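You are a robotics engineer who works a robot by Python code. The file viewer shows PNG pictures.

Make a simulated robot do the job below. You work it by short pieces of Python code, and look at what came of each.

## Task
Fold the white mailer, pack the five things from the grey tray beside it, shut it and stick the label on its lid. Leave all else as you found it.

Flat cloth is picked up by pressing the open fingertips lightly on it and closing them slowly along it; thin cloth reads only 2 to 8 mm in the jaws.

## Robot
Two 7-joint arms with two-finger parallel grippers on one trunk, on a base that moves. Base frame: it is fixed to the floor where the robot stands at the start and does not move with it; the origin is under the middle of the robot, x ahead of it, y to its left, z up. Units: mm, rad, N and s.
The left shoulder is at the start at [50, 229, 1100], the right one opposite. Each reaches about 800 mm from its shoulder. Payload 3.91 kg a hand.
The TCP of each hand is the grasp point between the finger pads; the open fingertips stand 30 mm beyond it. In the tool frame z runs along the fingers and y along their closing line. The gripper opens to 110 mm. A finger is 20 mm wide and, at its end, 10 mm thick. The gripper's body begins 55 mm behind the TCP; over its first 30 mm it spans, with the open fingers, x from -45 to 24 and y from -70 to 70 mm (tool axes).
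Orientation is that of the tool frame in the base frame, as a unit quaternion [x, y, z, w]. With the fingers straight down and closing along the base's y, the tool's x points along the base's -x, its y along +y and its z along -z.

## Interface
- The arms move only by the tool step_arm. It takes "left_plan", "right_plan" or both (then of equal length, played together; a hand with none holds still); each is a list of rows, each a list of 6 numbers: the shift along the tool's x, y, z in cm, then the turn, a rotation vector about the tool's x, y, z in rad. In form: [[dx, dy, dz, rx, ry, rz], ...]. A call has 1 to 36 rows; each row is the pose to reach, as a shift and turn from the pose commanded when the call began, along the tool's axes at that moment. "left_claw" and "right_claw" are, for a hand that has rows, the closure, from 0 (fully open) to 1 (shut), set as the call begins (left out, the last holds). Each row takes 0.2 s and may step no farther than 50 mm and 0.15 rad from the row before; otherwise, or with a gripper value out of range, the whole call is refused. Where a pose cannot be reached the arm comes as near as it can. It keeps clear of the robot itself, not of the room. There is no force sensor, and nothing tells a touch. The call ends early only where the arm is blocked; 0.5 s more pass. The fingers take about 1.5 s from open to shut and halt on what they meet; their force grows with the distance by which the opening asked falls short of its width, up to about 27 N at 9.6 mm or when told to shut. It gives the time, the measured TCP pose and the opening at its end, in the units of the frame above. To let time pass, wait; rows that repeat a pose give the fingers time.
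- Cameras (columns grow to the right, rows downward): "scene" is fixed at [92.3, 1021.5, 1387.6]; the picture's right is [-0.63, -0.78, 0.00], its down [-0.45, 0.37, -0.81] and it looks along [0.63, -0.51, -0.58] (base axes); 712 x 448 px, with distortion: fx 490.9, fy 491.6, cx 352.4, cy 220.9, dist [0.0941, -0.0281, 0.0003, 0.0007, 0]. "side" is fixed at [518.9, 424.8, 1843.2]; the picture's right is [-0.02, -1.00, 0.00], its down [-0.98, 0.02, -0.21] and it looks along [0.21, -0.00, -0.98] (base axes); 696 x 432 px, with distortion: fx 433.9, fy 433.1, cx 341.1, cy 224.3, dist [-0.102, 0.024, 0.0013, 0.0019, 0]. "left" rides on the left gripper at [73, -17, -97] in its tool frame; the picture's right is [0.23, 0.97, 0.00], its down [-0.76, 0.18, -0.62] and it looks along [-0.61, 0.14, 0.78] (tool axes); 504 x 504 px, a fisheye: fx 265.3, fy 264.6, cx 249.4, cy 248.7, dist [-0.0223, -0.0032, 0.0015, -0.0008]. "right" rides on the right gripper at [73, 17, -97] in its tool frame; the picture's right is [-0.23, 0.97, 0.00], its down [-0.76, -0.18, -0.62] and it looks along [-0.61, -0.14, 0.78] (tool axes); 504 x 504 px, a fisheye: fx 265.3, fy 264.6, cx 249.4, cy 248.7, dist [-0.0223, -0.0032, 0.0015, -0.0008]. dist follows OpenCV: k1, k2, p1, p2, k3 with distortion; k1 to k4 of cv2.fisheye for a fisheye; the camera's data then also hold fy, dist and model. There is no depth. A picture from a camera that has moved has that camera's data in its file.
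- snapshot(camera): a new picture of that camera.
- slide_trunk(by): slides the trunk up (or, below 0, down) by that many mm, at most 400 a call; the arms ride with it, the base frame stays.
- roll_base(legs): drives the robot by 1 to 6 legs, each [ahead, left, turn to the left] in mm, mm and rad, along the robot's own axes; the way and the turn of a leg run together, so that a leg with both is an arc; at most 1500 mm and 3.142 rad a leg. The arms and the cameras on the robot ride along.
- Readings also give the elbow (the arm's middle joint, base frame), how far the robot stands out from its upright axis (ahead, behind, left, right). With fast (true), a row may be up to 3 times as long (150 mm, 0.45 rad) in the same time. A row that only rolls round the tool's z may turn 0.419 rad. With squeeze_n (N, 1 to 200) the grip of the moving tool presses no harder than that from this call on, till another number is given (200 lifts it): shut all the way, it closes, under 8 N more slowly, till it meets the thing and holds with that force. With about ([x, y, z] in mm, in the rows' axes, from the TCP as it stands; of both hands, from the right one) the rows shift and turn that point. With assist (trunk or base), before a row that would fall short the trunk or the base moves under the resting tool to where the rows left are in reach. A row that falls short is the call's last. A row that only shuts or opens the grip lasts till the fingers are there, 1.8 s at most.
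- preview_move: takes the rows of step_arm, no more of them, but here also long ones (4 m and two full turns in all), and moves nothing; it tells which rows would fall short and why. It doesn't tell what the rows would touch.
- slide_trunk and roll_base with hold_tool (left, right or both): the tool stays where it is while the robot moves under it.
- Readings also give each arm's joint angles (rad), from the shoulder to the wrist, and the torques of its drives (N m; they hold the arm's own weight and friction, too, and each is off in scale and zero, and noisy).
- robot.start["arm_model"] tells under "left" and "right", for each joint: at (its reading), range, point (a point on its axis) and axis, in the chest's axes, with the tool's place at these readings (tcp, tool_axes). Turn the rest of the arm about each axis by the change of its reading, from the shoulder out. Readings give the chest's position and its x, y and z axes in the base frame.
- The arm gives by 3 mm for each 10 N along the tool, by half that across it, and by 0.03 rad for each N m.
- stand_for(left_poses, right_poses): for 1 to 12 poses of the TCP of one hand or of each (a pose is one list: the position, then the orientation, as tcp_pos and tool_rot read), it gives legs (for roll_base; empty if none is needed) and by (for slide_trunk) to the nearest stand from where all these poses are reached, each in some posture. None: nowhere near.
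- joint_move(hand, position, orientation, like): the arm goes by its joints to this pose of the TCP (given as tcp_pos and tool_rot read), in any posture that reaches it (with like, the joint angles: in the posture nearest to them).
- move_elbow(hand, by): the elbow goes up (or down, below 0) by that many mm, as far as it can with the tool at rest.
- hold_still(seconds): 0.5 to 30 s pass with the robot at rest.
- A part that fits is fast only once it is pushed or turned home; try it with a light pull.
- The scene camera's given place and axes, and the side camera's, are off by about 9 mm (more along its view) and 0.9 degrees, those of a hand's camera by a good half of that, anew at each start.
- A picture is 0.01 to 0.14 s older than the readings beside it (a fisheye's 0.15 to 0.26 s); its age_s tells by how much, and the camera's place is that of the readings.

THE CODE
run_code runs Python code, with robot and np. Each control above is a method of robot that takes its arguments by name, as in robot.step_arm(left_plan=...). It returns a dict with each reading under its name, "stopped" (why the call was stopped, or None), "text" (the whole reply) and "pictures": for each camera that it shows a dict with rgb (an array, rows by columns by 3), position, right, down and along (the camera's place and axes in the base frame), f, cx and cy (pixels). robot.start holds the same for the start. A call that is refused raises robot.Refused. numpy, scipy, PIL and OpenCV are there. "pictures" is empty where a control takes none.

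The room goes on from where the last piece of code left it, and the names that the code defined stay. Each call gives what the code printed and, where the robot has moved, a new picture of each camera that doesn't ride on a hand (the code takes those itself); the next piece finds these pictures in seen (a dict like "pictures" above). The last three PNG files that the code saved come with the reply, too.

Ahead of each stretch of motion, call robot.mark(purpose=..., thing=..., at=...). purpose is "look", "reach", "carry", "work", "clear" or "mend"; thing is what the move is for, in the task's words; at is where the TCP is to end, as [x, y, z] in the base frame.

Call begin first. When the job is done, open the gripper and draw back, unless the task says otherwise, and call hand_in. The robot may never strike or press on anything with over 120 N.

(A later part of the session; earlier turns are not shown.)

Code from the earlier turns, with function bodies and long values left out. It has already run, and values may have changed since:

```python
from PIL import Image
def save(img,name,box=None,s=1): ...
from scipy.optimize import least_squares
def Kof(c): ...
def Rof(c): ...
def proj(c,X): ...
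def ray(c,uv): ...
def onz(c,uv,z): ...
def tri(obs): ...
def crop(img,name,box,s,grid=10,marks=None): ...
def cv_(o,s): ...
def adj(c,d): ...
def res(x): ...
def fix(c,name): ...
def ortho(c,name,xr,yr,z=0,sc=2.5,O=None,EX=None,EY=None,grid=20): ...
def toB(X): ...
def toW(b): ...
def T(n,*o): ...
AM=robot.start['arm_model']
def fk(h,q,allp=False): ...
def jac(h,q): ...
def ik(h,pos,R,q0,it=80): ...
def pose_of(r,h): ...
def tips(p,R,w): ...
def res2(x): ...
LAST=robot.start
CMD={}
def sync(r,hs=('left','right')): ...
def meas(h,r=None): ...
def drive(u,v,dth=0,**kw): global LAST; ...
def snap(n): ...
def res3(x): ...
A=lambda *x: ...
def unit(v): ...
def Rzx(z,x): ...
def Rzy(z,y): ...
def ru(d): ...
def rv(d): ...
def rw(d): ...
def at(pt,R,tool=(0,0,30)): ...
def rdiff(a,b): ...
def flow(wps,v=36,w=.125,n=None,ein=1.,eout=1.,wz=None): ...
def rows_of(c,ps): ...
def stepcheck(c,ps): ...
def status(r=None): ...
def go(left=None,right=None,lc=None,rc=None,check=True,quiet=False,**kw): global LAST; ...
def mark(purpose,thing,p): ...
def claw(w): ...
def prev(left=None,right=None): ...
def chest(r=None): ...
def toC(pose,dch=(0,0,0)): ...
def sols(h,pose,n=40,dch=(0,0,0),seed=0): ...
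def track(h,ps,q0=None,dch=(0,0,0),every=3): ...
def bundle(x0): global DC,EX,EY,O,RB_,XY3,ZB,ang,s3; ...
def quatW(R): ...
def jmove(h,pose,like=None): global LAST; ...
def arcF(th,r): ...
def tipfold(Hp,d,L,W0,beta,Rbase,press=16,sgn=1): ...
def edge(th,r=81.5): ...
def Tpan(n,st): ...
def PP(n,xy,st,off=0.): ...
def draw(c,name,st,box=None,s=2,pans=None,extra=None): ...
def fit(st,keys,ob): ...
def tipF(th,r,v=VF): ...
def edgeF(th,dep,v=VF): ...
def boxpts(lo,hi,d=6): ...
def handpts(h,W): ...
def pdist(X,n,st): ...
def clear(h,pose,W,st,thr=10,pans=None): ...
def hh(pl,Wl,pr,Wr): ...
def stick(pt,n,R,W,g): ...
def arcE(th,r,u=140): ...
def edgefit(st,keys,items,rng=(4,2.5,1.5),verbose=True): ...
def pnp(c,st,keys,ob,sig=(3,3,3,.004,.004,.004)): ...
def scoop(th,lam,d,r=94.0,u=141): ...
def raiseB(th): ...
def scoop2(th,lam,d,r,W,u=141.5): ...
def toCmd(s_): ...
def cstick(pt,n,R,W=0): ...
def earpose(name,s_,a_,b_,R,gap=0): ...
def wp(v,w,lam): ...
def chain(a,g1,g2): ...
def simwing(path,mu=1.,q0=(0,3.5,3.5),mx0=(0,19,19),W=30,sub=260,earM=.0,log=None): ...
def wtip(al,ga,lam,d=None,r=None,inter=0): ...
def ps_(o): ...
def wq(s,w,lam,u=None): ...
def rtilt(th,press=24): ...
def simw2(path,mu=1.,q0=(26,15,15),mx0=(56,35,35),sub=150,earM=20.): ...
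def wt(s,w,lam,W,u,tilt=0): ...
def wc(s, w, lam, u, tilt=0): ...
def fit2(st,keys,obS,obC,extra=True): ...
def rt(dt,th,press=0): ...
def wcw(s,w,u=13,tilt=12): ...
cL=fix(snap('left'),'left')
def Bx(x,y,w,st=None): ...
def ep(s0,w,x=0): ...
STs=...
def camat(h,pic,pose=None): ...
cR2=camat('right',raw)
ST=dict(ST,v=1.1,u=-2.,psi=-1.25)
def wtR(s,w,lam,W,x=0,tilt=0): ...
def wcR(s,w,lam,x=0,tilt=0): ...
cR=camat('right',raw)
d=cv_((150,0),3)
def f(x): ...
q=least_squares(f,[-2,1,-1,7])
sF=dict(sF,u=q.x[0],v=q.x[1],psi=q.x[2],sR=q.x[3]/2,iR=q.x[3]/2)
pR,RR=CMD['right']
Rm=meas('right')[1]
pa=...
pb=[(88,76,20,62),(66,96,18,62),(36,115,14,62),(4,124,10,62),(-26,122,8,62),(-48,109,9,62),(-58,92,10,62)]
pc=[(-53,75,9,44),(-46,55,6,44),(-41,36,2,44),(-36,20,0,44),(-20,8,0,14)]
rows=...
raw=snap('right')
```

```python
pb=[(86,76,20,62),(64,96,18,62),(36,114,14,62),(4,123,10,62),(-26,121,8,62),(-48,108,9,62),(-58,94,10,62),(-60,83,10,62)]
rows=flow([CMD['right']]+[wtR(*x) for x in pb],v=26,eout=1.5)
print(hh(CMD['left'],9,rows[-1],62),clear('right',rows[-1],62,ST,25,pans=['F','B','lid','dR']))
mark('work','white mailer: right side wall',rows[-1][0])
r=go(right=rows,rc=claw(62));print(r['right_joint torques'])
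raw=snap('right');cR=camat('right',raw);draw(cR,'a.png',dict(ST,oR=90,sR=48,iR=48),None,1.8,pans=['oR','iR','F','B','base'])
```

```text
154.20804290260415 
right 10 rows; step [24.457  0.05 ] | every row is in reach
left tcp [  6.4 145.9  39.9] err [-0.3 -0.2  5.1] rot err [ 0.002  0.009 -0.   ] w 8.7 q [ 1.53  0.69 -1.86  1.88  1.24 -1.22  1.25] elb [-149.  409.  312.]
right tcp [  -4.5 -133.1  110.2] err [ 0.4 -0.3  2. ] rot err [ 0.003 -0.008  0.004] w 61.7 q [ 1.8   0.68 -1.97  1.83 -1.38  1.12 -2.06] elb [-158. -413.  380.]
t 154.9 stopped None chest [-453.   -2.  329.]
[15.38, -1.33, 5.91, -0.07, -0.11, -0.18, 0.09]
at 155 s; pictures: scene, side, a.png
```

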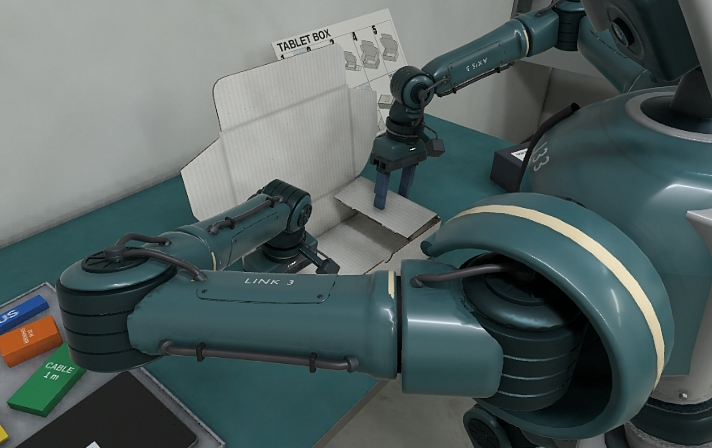

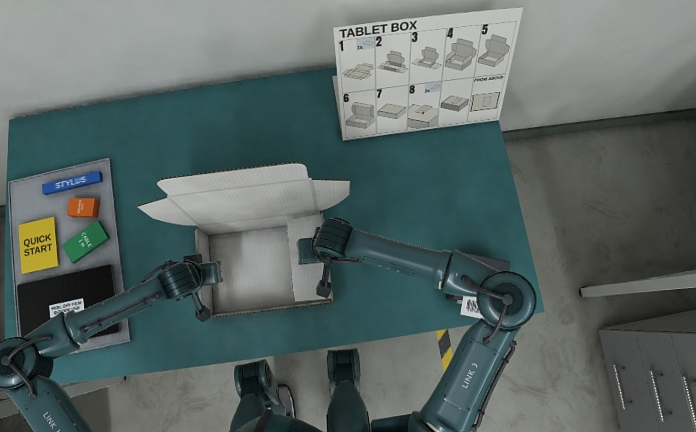

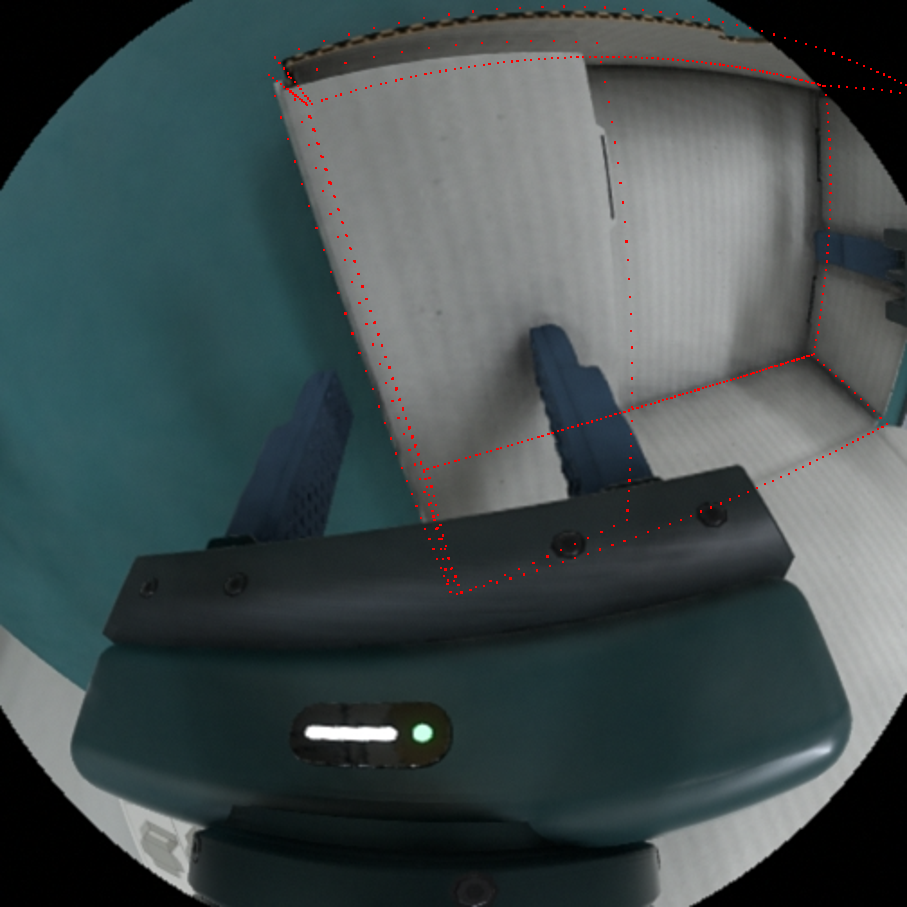

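```python
r=go(right=flow([CMD['right'],wcR(-16,61,9,1,2)],v=9),rc=claw(44),quiet=True);e=meas('right')[0]-CMD['right'][0];print(e.round(1))
if np.linalg.norm(e)<4.5:
    r=go(right=flow([CMD['right'],wcR(-11,40,5,6,7)],v=14),quiet=True);e=meas('right')[0]-CMD['right'][0];print(e.round(1))
    if np.linalg.norm(e)<4.5:
        r=go(right=flow([CMD['right'],wcR(-7,28,2,11,10),wcR(-4.5,17,0,14,12)],v=13))
raw=snap('right');save(raw['rgb'],'a.png',None,1.6)
```

```text
right 3 rows; step [8.108 0.021] | every row is in reach
[0.  1.4 2.3]
right 3 rows; step [11.404  0.06 ] | every row is in reach
[0.4 1.1 1.2]
right 4 rows; step [8.478 0.047] | every row is in reach
left tcp [  6.4 145.9  39.9] err [-0.3 -0.2  5.1] rot err [ 0.     0.007 -0.002] w 8.8 q [ 1.53  0.7  -1.85  1.88  1.25 -1.22  1.25] elb [-149.  411.  311.]
right tcp [   3.7 -141.8   51.4] err [1.  1.1 2.3] rot err [ 0.017 -0.005  0.001] w 44.3 q [ 1.78  0.59 -2.14  1.9  -1.77  1.03 -1.76] elb [-136. -390.  375.]
t 158.4 stopped None chest [-453.   -2.  326.]
at 159 s; pictures: scene, side, a.png
```

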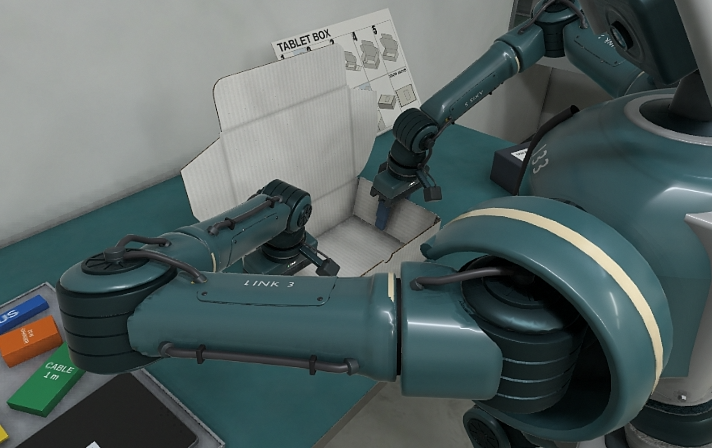

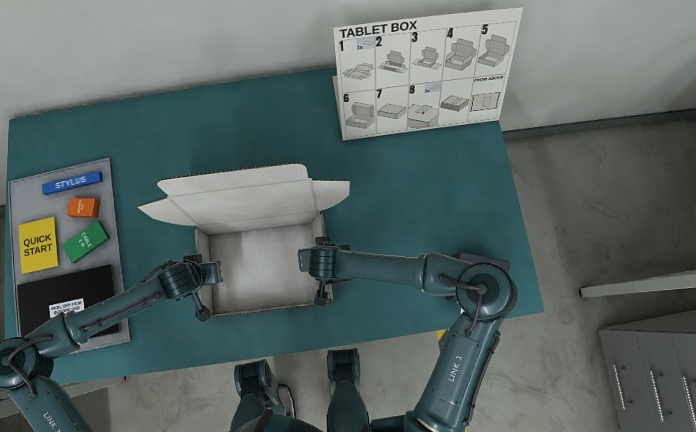

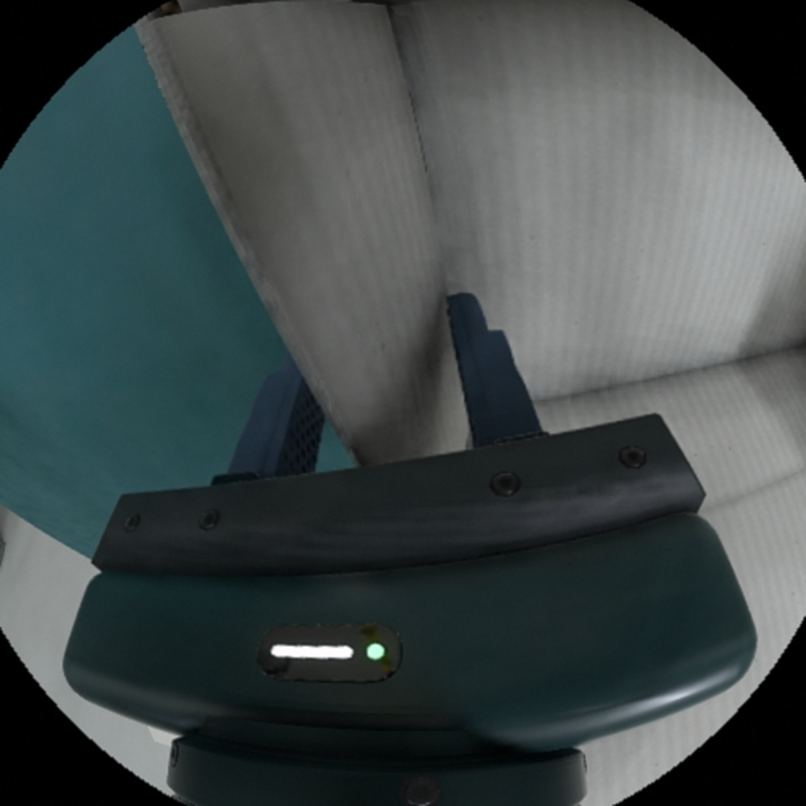

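```python
def wcwR(s,w,x=14,tilt=12): return wcR(s,w-2.8,0,x,tilt)
r=go(right=[wcwR(-4,15),wcwR(-3.5,9),wcwR(-3.2,4.6)],rc=claw(14),quiet=True)
i1=snap('right')['rgb']
r=go(right=[CMD['right']],rc=1,check=False)
save(np.hstack([i1,snap('right')['rgb']]),'a.png',None,1.5)
cc=fix(snap('scene'),'scene');crop(cc['rgb'],'b.png',(330,160,460,270),8,grid=0)
```

```text
right 3 rows; step [6.021 0.   ] | every row is in reach
left tcp [  6.4 145.9  39.9] err [-0.3 -0.2  5.1] rot err [ 0.     0.007 -0.002] w 8.8 q [ 1.53  0.7  -1.85  1.88  1.25 -1.22  1.25] elb [-148.  407.  311.]
right tcp [   4.3 -142.3   40.4] err [1.7 1.9 6.5] rot err [-0.005 -0.007 -0.006] w 8.6 q [ 1.76  0.57 -2.15  1.88 -1.8   1.03 -1.74] elb [-137. -388.  370.]
t 160.3 stopped None chest [-452.   -2.  328.]
at 161 s; pictures: scene, side, a.png, b.png
```

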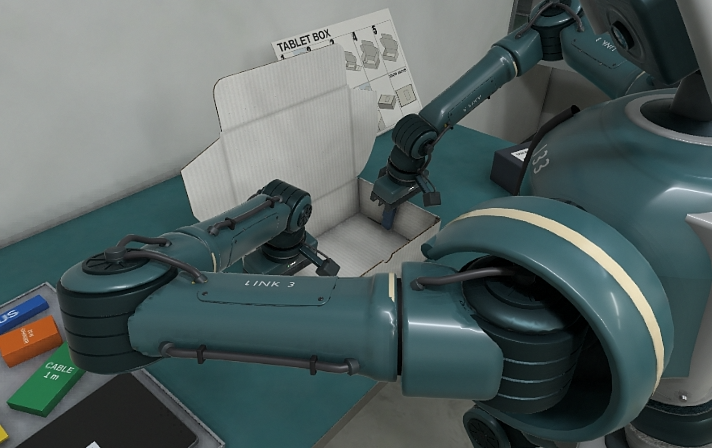

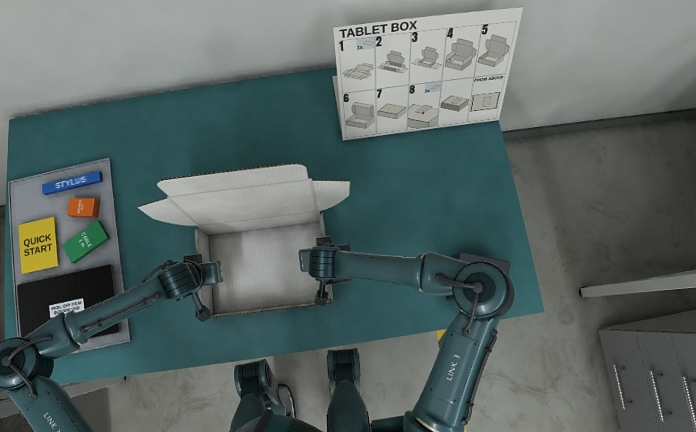

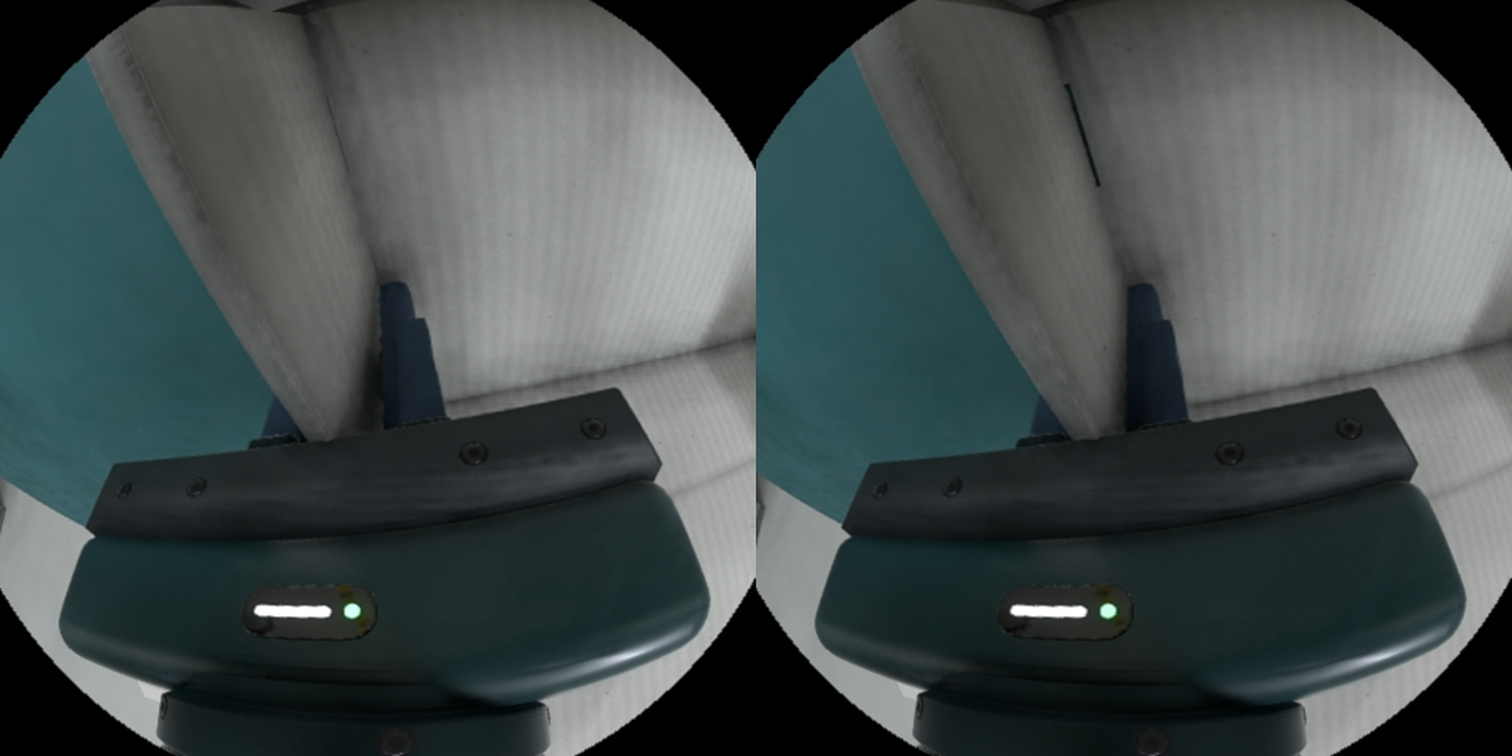

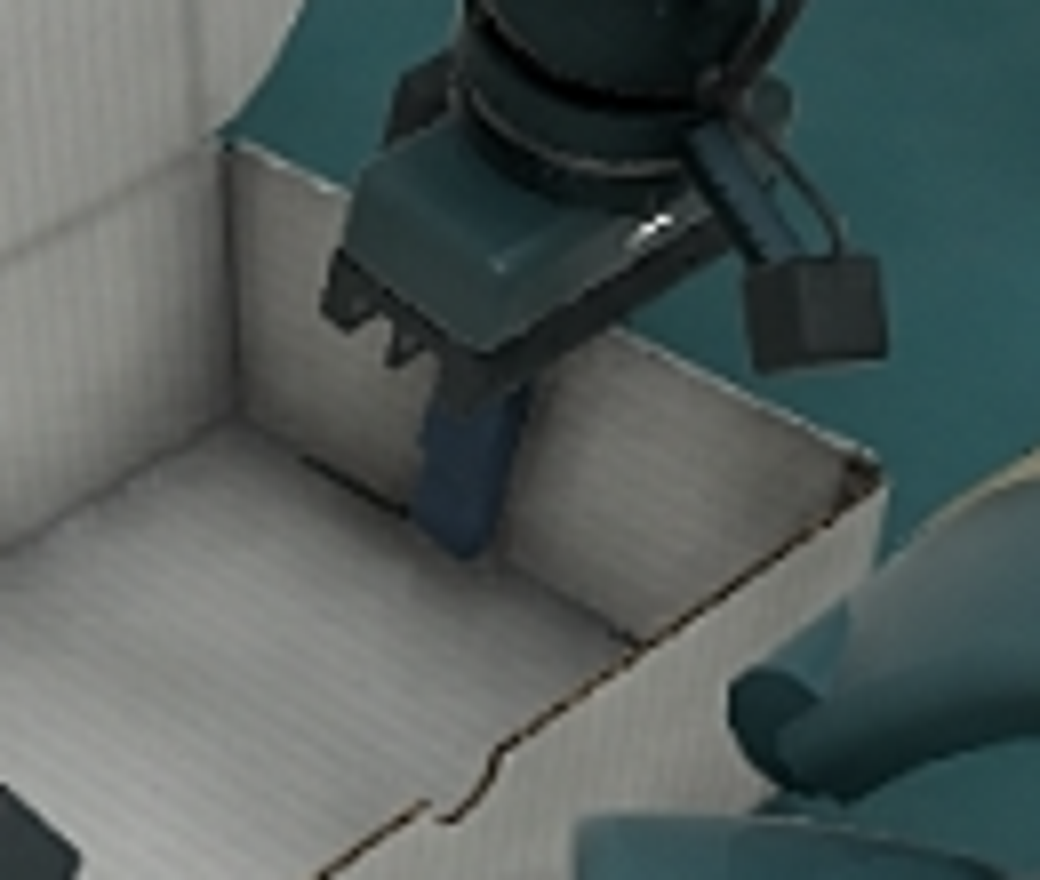

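```python
up=lambda h,d:(CMD[h][0]+A(0,0,d),CMD[h][1])
mark('clear','white mailer: side walls',up('left',16)[0])
r=go(left=[up('left',5),up('left',11),up('left',16)],right=[up('right',5),up('right',11),up('right',16)],lc=claw(36),rc=claw(36))
save(np.hstack([snap('left')['rgb'],snap('right')['rgb']]),'a.png',None,1.5)
cc=fix(snap('scene'),'scene');crop(cc['rgb'],'b.png',(330,160,460,270),8,grid=0)
```

```text
left 3 rows; step [6. 0.] | right 3 rows; step [6. 0.] | every row is in reach
left tcp [  7.4 146.9  48.4] err [ 0.6  0.8 -2.4] rot err [ 0.     0.007 -0.002] w 35.6 q [ 1.55  0.7  -1.84  1.9   1.26 -1.24  1.25] elb [-149.  413.  316.]
right tcp [   2.9 -145.1   50.6] err [ 0.3 -1.   0.7] rot err [ 0.009 -0.006 -0.   ] w 35.9 q [ 1.78  0.6  -2.14  1.91 -1.78  1.03 -1.75] elb [-138. -392.  372.]
t 162.3 stopped None chest [-451.   -1.  327.]
at 162 s; pictures: scene, side, a.png, b.png
```

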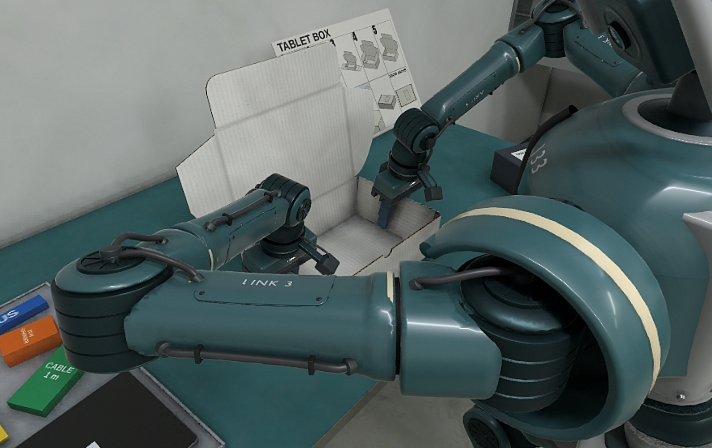

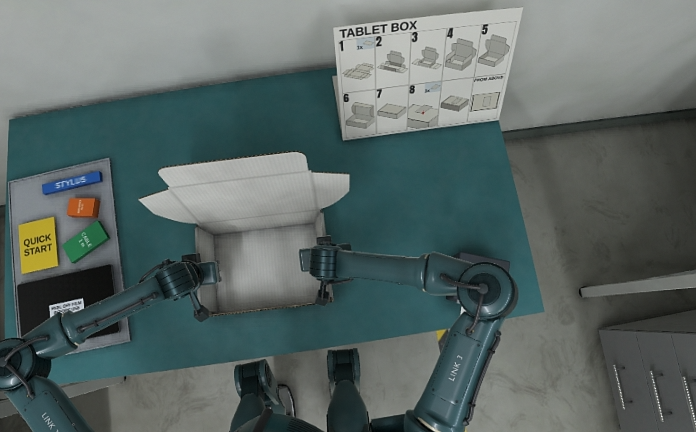

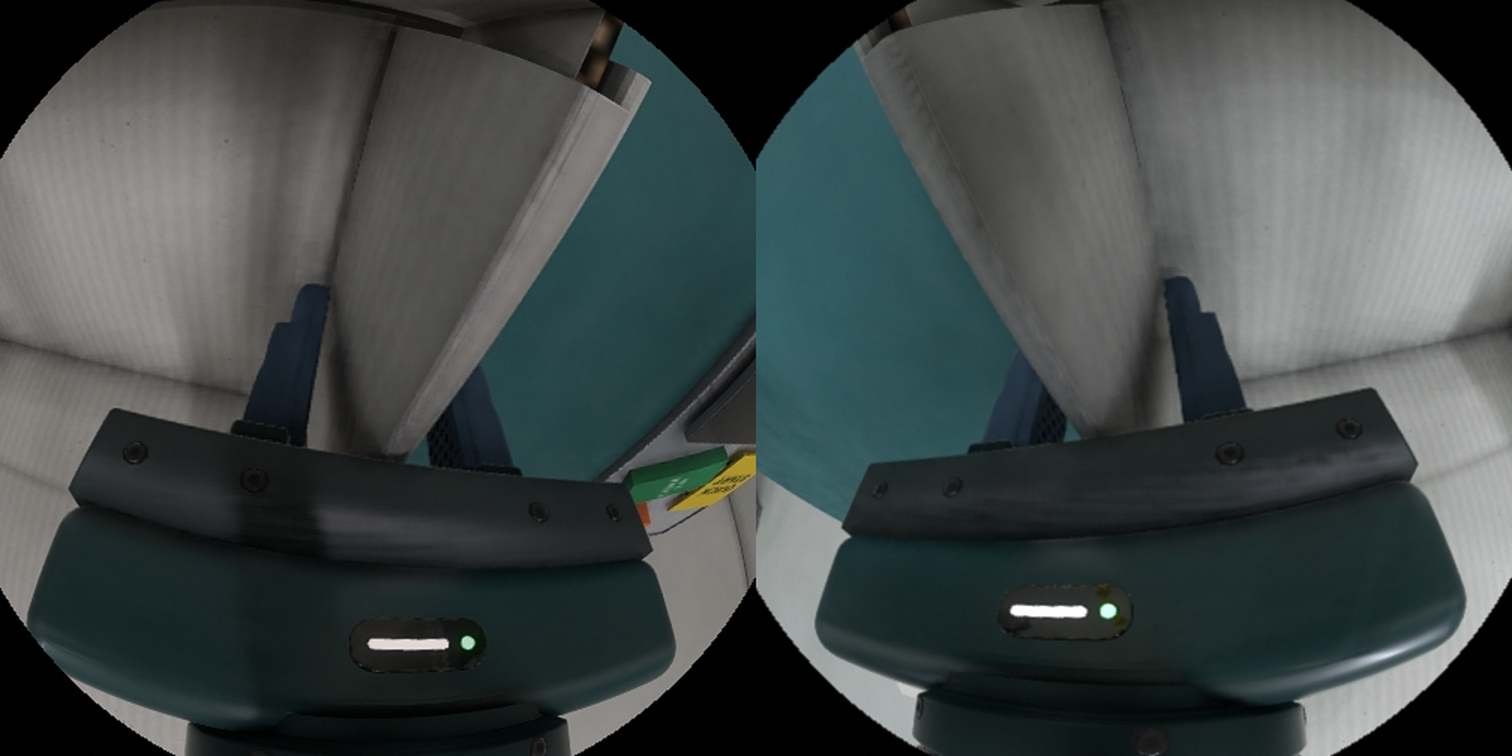

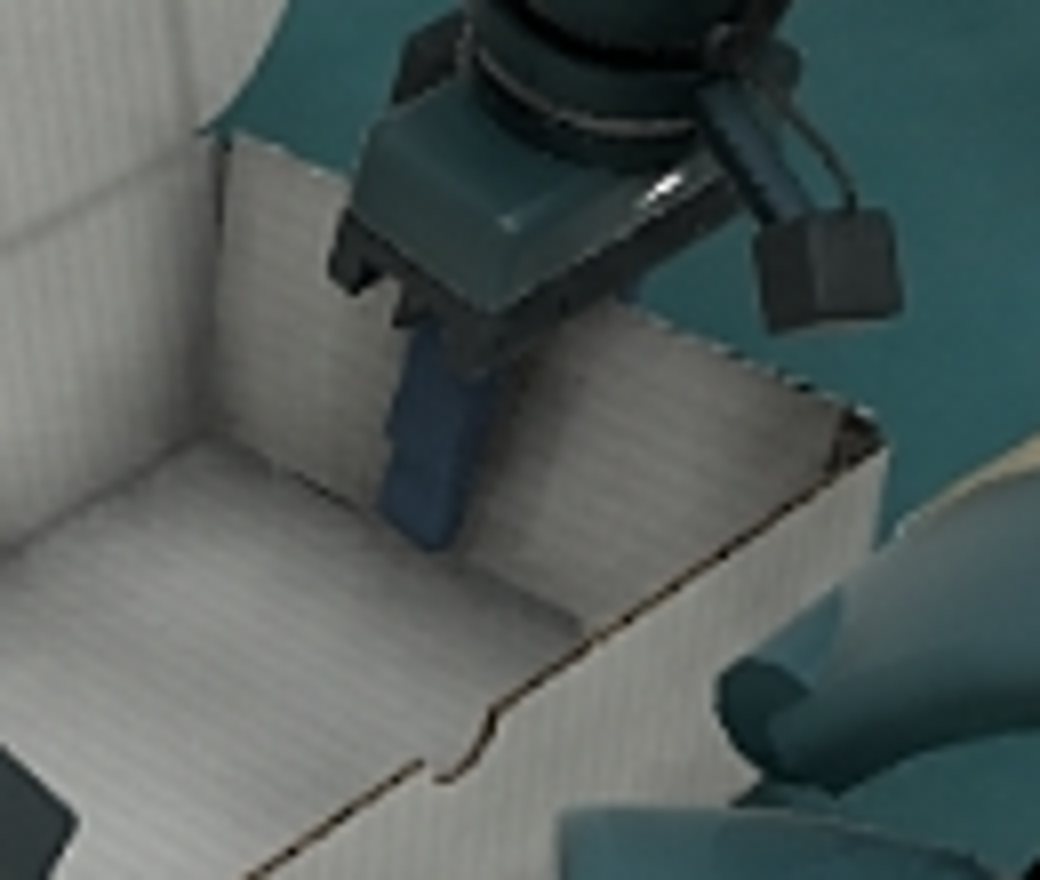

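```python
nL=snap('left');nR=snap('right')
def enh(img,box,s,lo=0,hi=150):
    im=np.clip((img.astype(float)-lo)/(hi-lo)*255,0,255).astype(np.uint8)
    return np.array(Image.fromarray(im).crop(box).resize(((box[2]-box[0])*s,(box[3]-box[1])*s),Image.BICUBIC))
save(np.hstack([enh(cL['rgb'],(235,10,325,170),6),enh(nL['rgb'],(205,5,295,165),6)]),'a.png')
save(np.hstack([enh(i1,(180,0,270,160),6),enh(nR['rgb'],(205,0,295,160),6)]),'b.png')
save(enh(raw['rgb'],(220,0,310,160),6),'c.png')
```

```text
at 162 s; pictures: a.png, b.png, c.png
```

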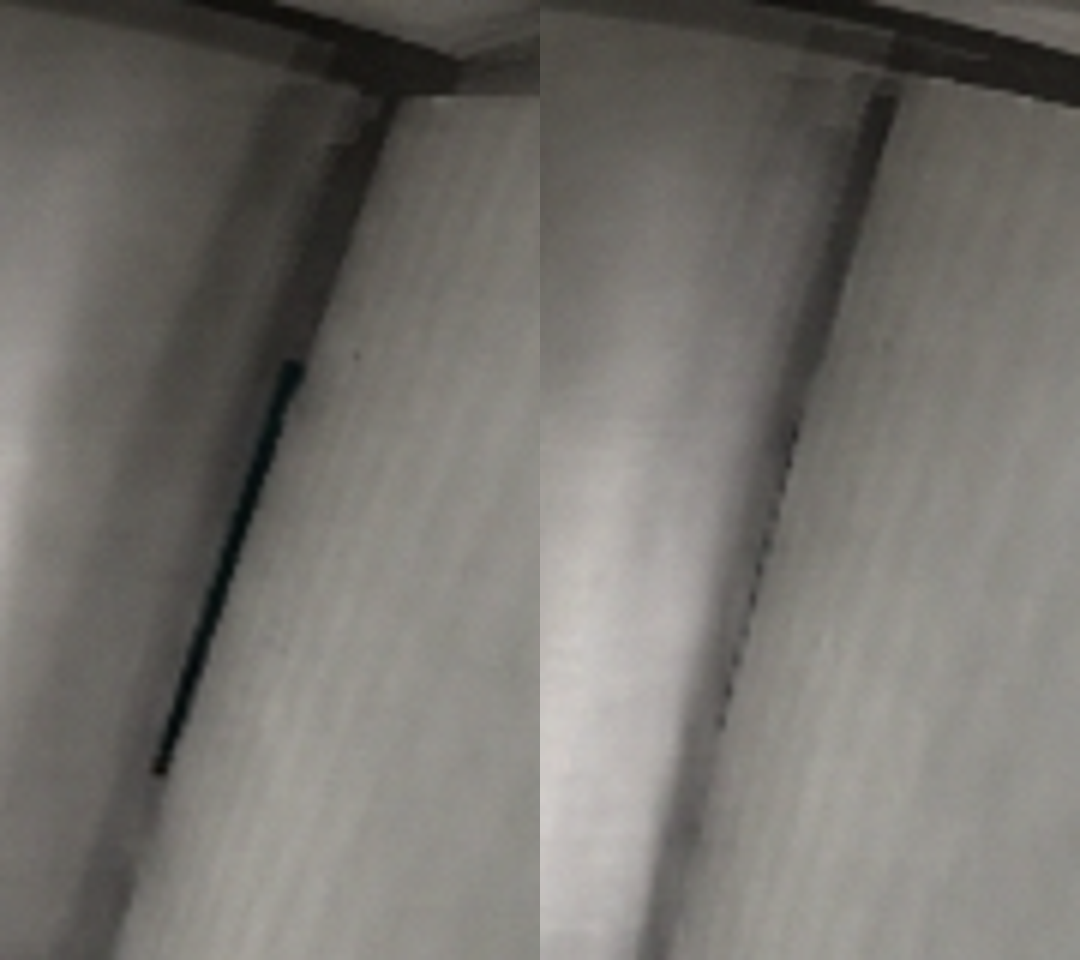

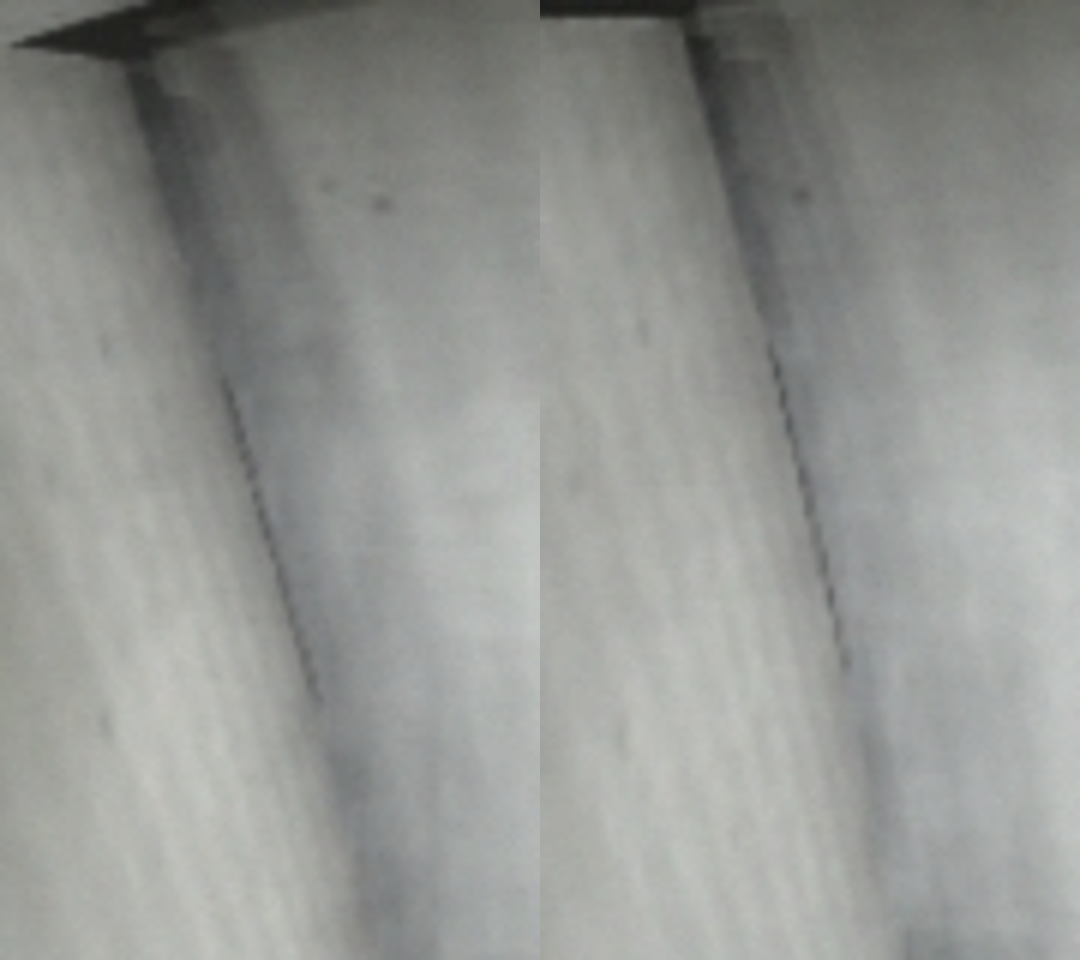

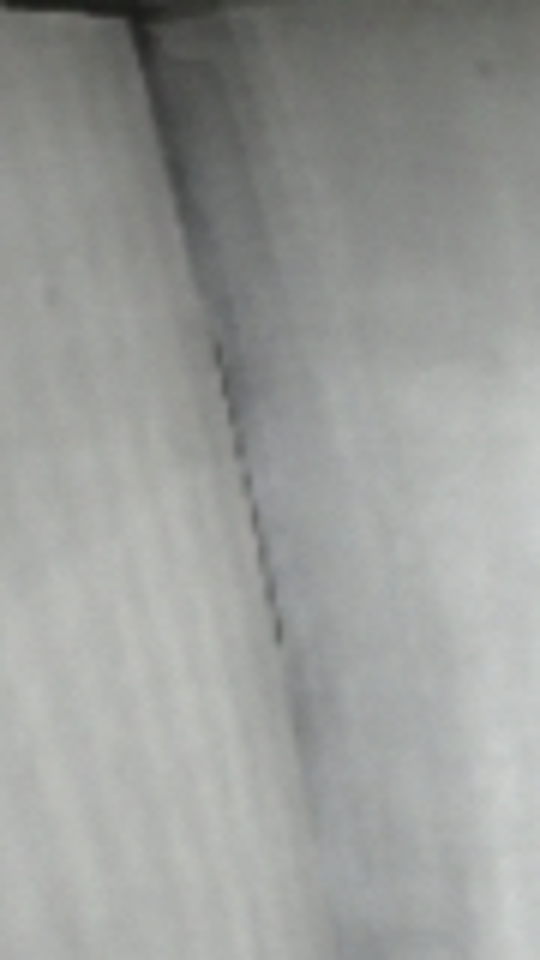

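```python
print(LAST['text'][:600])
save(enh(cR['rgb'],(425,40,504,250),5,20,170),'a.png')
save(enh(cR2['rgb'],(100,105,160,180),14,20,200),'b.png')
ortho(cR2,'c.png',(-110,-20),(-335,-225),z=3.2,sc=9,grid=10)
```

```text
time: 162.3
left_tcp_pos: [628.6, 743.7, 826.9]
left_tool_rot: [-0.05, 0.994, 0.005, 0.101]
left_width: 35.6
left_joint angles: [1.546, 0.703, -1.84, 1.897, 1.26, -1.237, 1.25]
left_joint torques: [12.78, 0.7, 5.84, 0.1, -0.26, -0.22, -0.04]
left_elbow: [440.2, 987.8, 1094.6]
right_tcp_pos: [660.8, 453.4, 829.1]
right_tool_rot: [-0.051, 0.993, 0.01, 0.107]
right_width: 35.9
right_joint angles: [1.784, 0.595, -2.136, 1.908, -1.782, 1.035, -1.754]
right_joint torques: [18.17, -0.13, 5.98, 0.77, -0.33, 0.44, 0.19]
right_elbow: [551.6, 190.8, 1150.6]
left joints allow a turn about the tool's z of:
at 162 s; pictures: a.png, b.png, c.png
```

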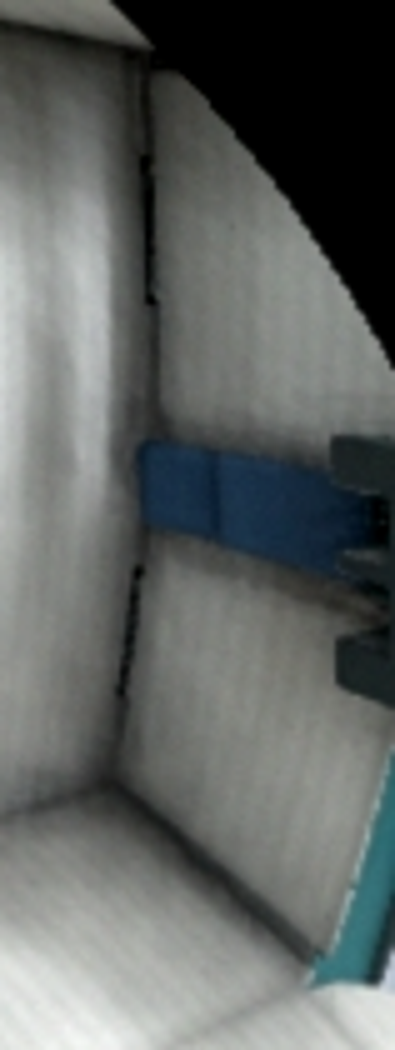

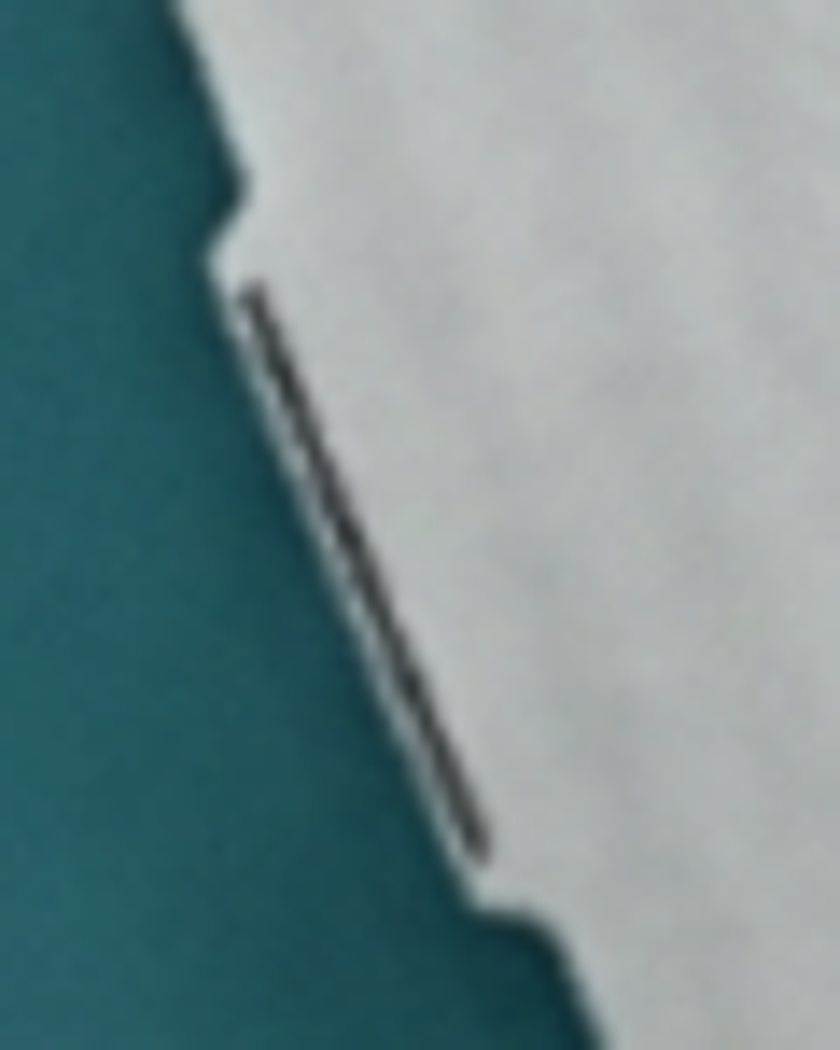

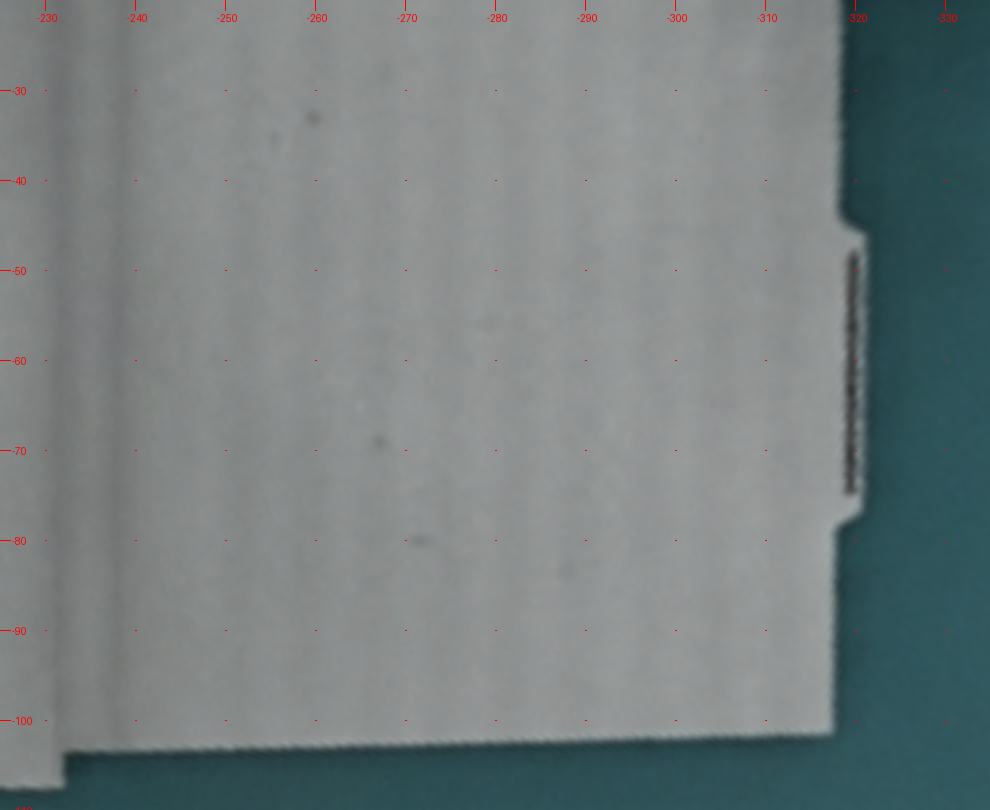

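```python
cs=fix(snap('side'),'side');cL2=camat('left',nL);cR3=camat('right',nR)
save(enh(nL['rgb'],(240,0,460,120),5,0,190),'a.png')
save(enh(nR['rgb'],(50,0,270,120),5,0,190),'b.png')
draw(cs,'c.png',dict(STs,oL=83,sL=80,iL=85,oR=82,sR=80,iR=85,F=82,B=82),(180,140,360,330),5.5,pans=['oL','iL','oR','iR','F','B','lid','tuck','base'])
```

```text
at 162 s; pictures: a.png, b.png, c.png
```

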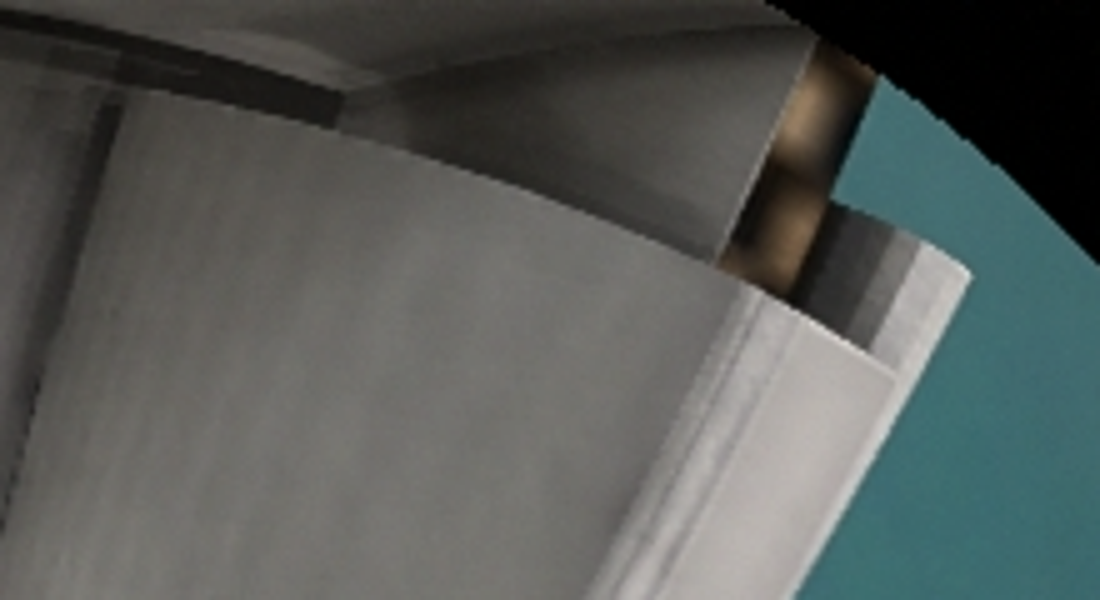

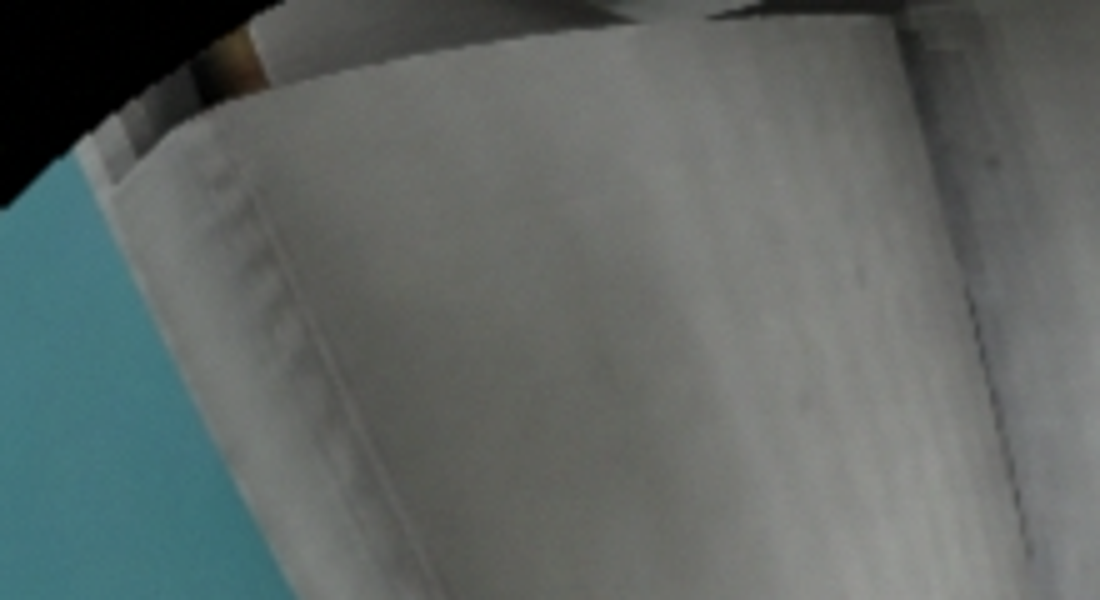

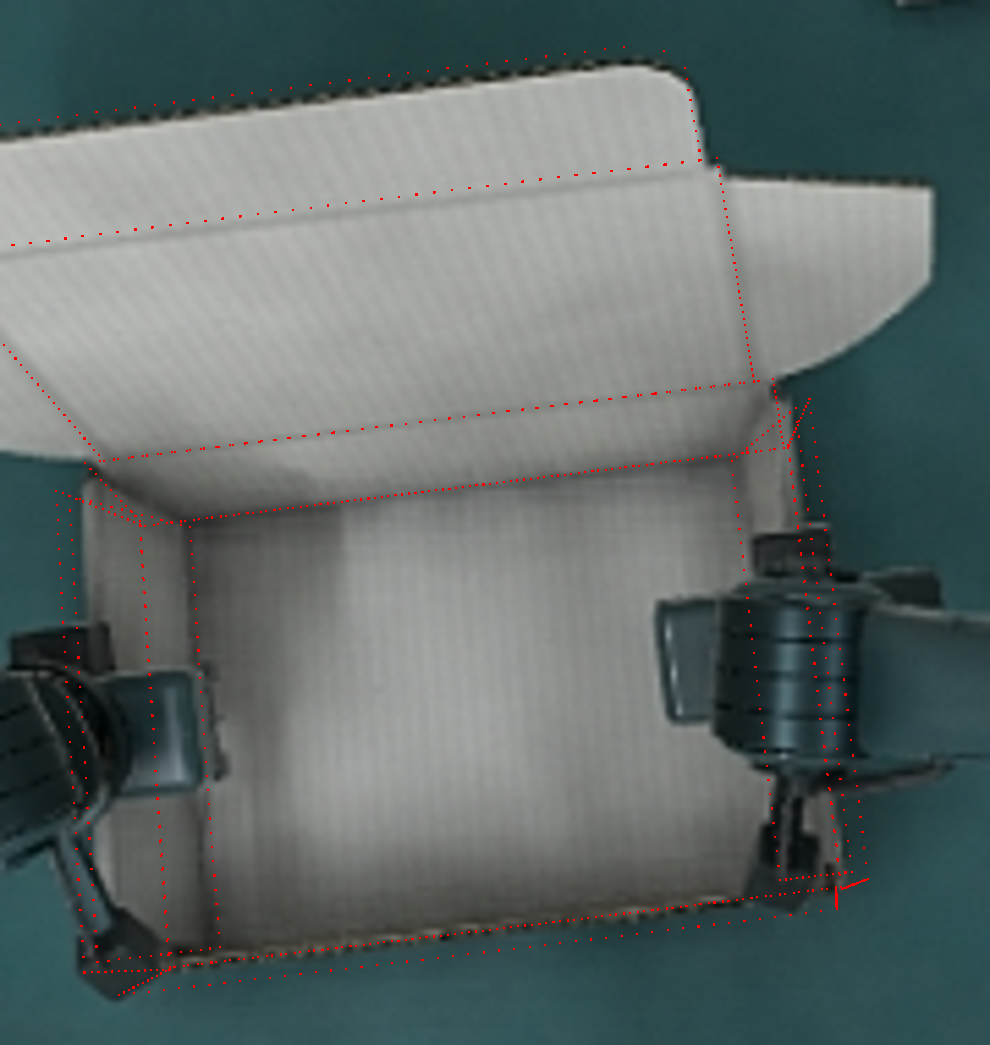

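```python
def lidang(st,keys=('B',)):
    c=fix(snap('side'),'side')
    return edgefit(st,list(keys),[(c,'tuck',(455,-110),(455,110))],rng=(7,3,1.5))
STs.update(oR=90,sR=90,iR=90,eFR=90,eBR=90,u=-2.)
s_=lidang(dict(STs,B=83))
mark('mend','white mailer: tabs of the side walls',wcw(-3.3,9)[0])
r=go(left=[wcw(-3.3,16),wcw(-3.3,11),wcw(-3.3,10)],right=[wcwR(-3.2,15),wcwR(-3.2,10),wcwR(-3.2,9)],lc=claw(12),rc=claw(12),squeeze_n=200)
s_=lidang(dict(STs,B=85))
j1=snap('left')['rgb'];j2=snap('right')['rgb']
save(np.hstack([enh(j1,(235,10,325,170),6),enh(j2,(175,0,265,160),6)]),'a.png')
save(np.hstack([j1,j2]),'b.png',None,1.5)
```

```text
{'B': 82.7} n 7 med 0.19
left 3 rows; step [5.5   0.001] | right 3 rows; step [5.6 0. ] | every row is in reach
left tcp [  6.5 145.4  41.7] err [-0.3 -0.7  2.4] rot err [-0.006  0.007 -0.004] w 12.5 q [ 1.52  0.7  -1.84  1.89  1.24 -1.22  1.25] elb [-154.  411.  310.]
right tcp [   4.1 -145.5   42.1] err [ 1.5 -1.3  3.8] rot err [-0.001 -0.009 -0.003] w 13.2 q [ 1.76  0.58 -2.14  1.9  -1.8   1.03 -1.74] elb [-136. -387.  367.]
t 163.4 stopped None chest [-451.   -2.  327.]
{'B': 85.43} n 7 med 0.18
at 163 s; pictures: scene, side, a.png, b.png
```

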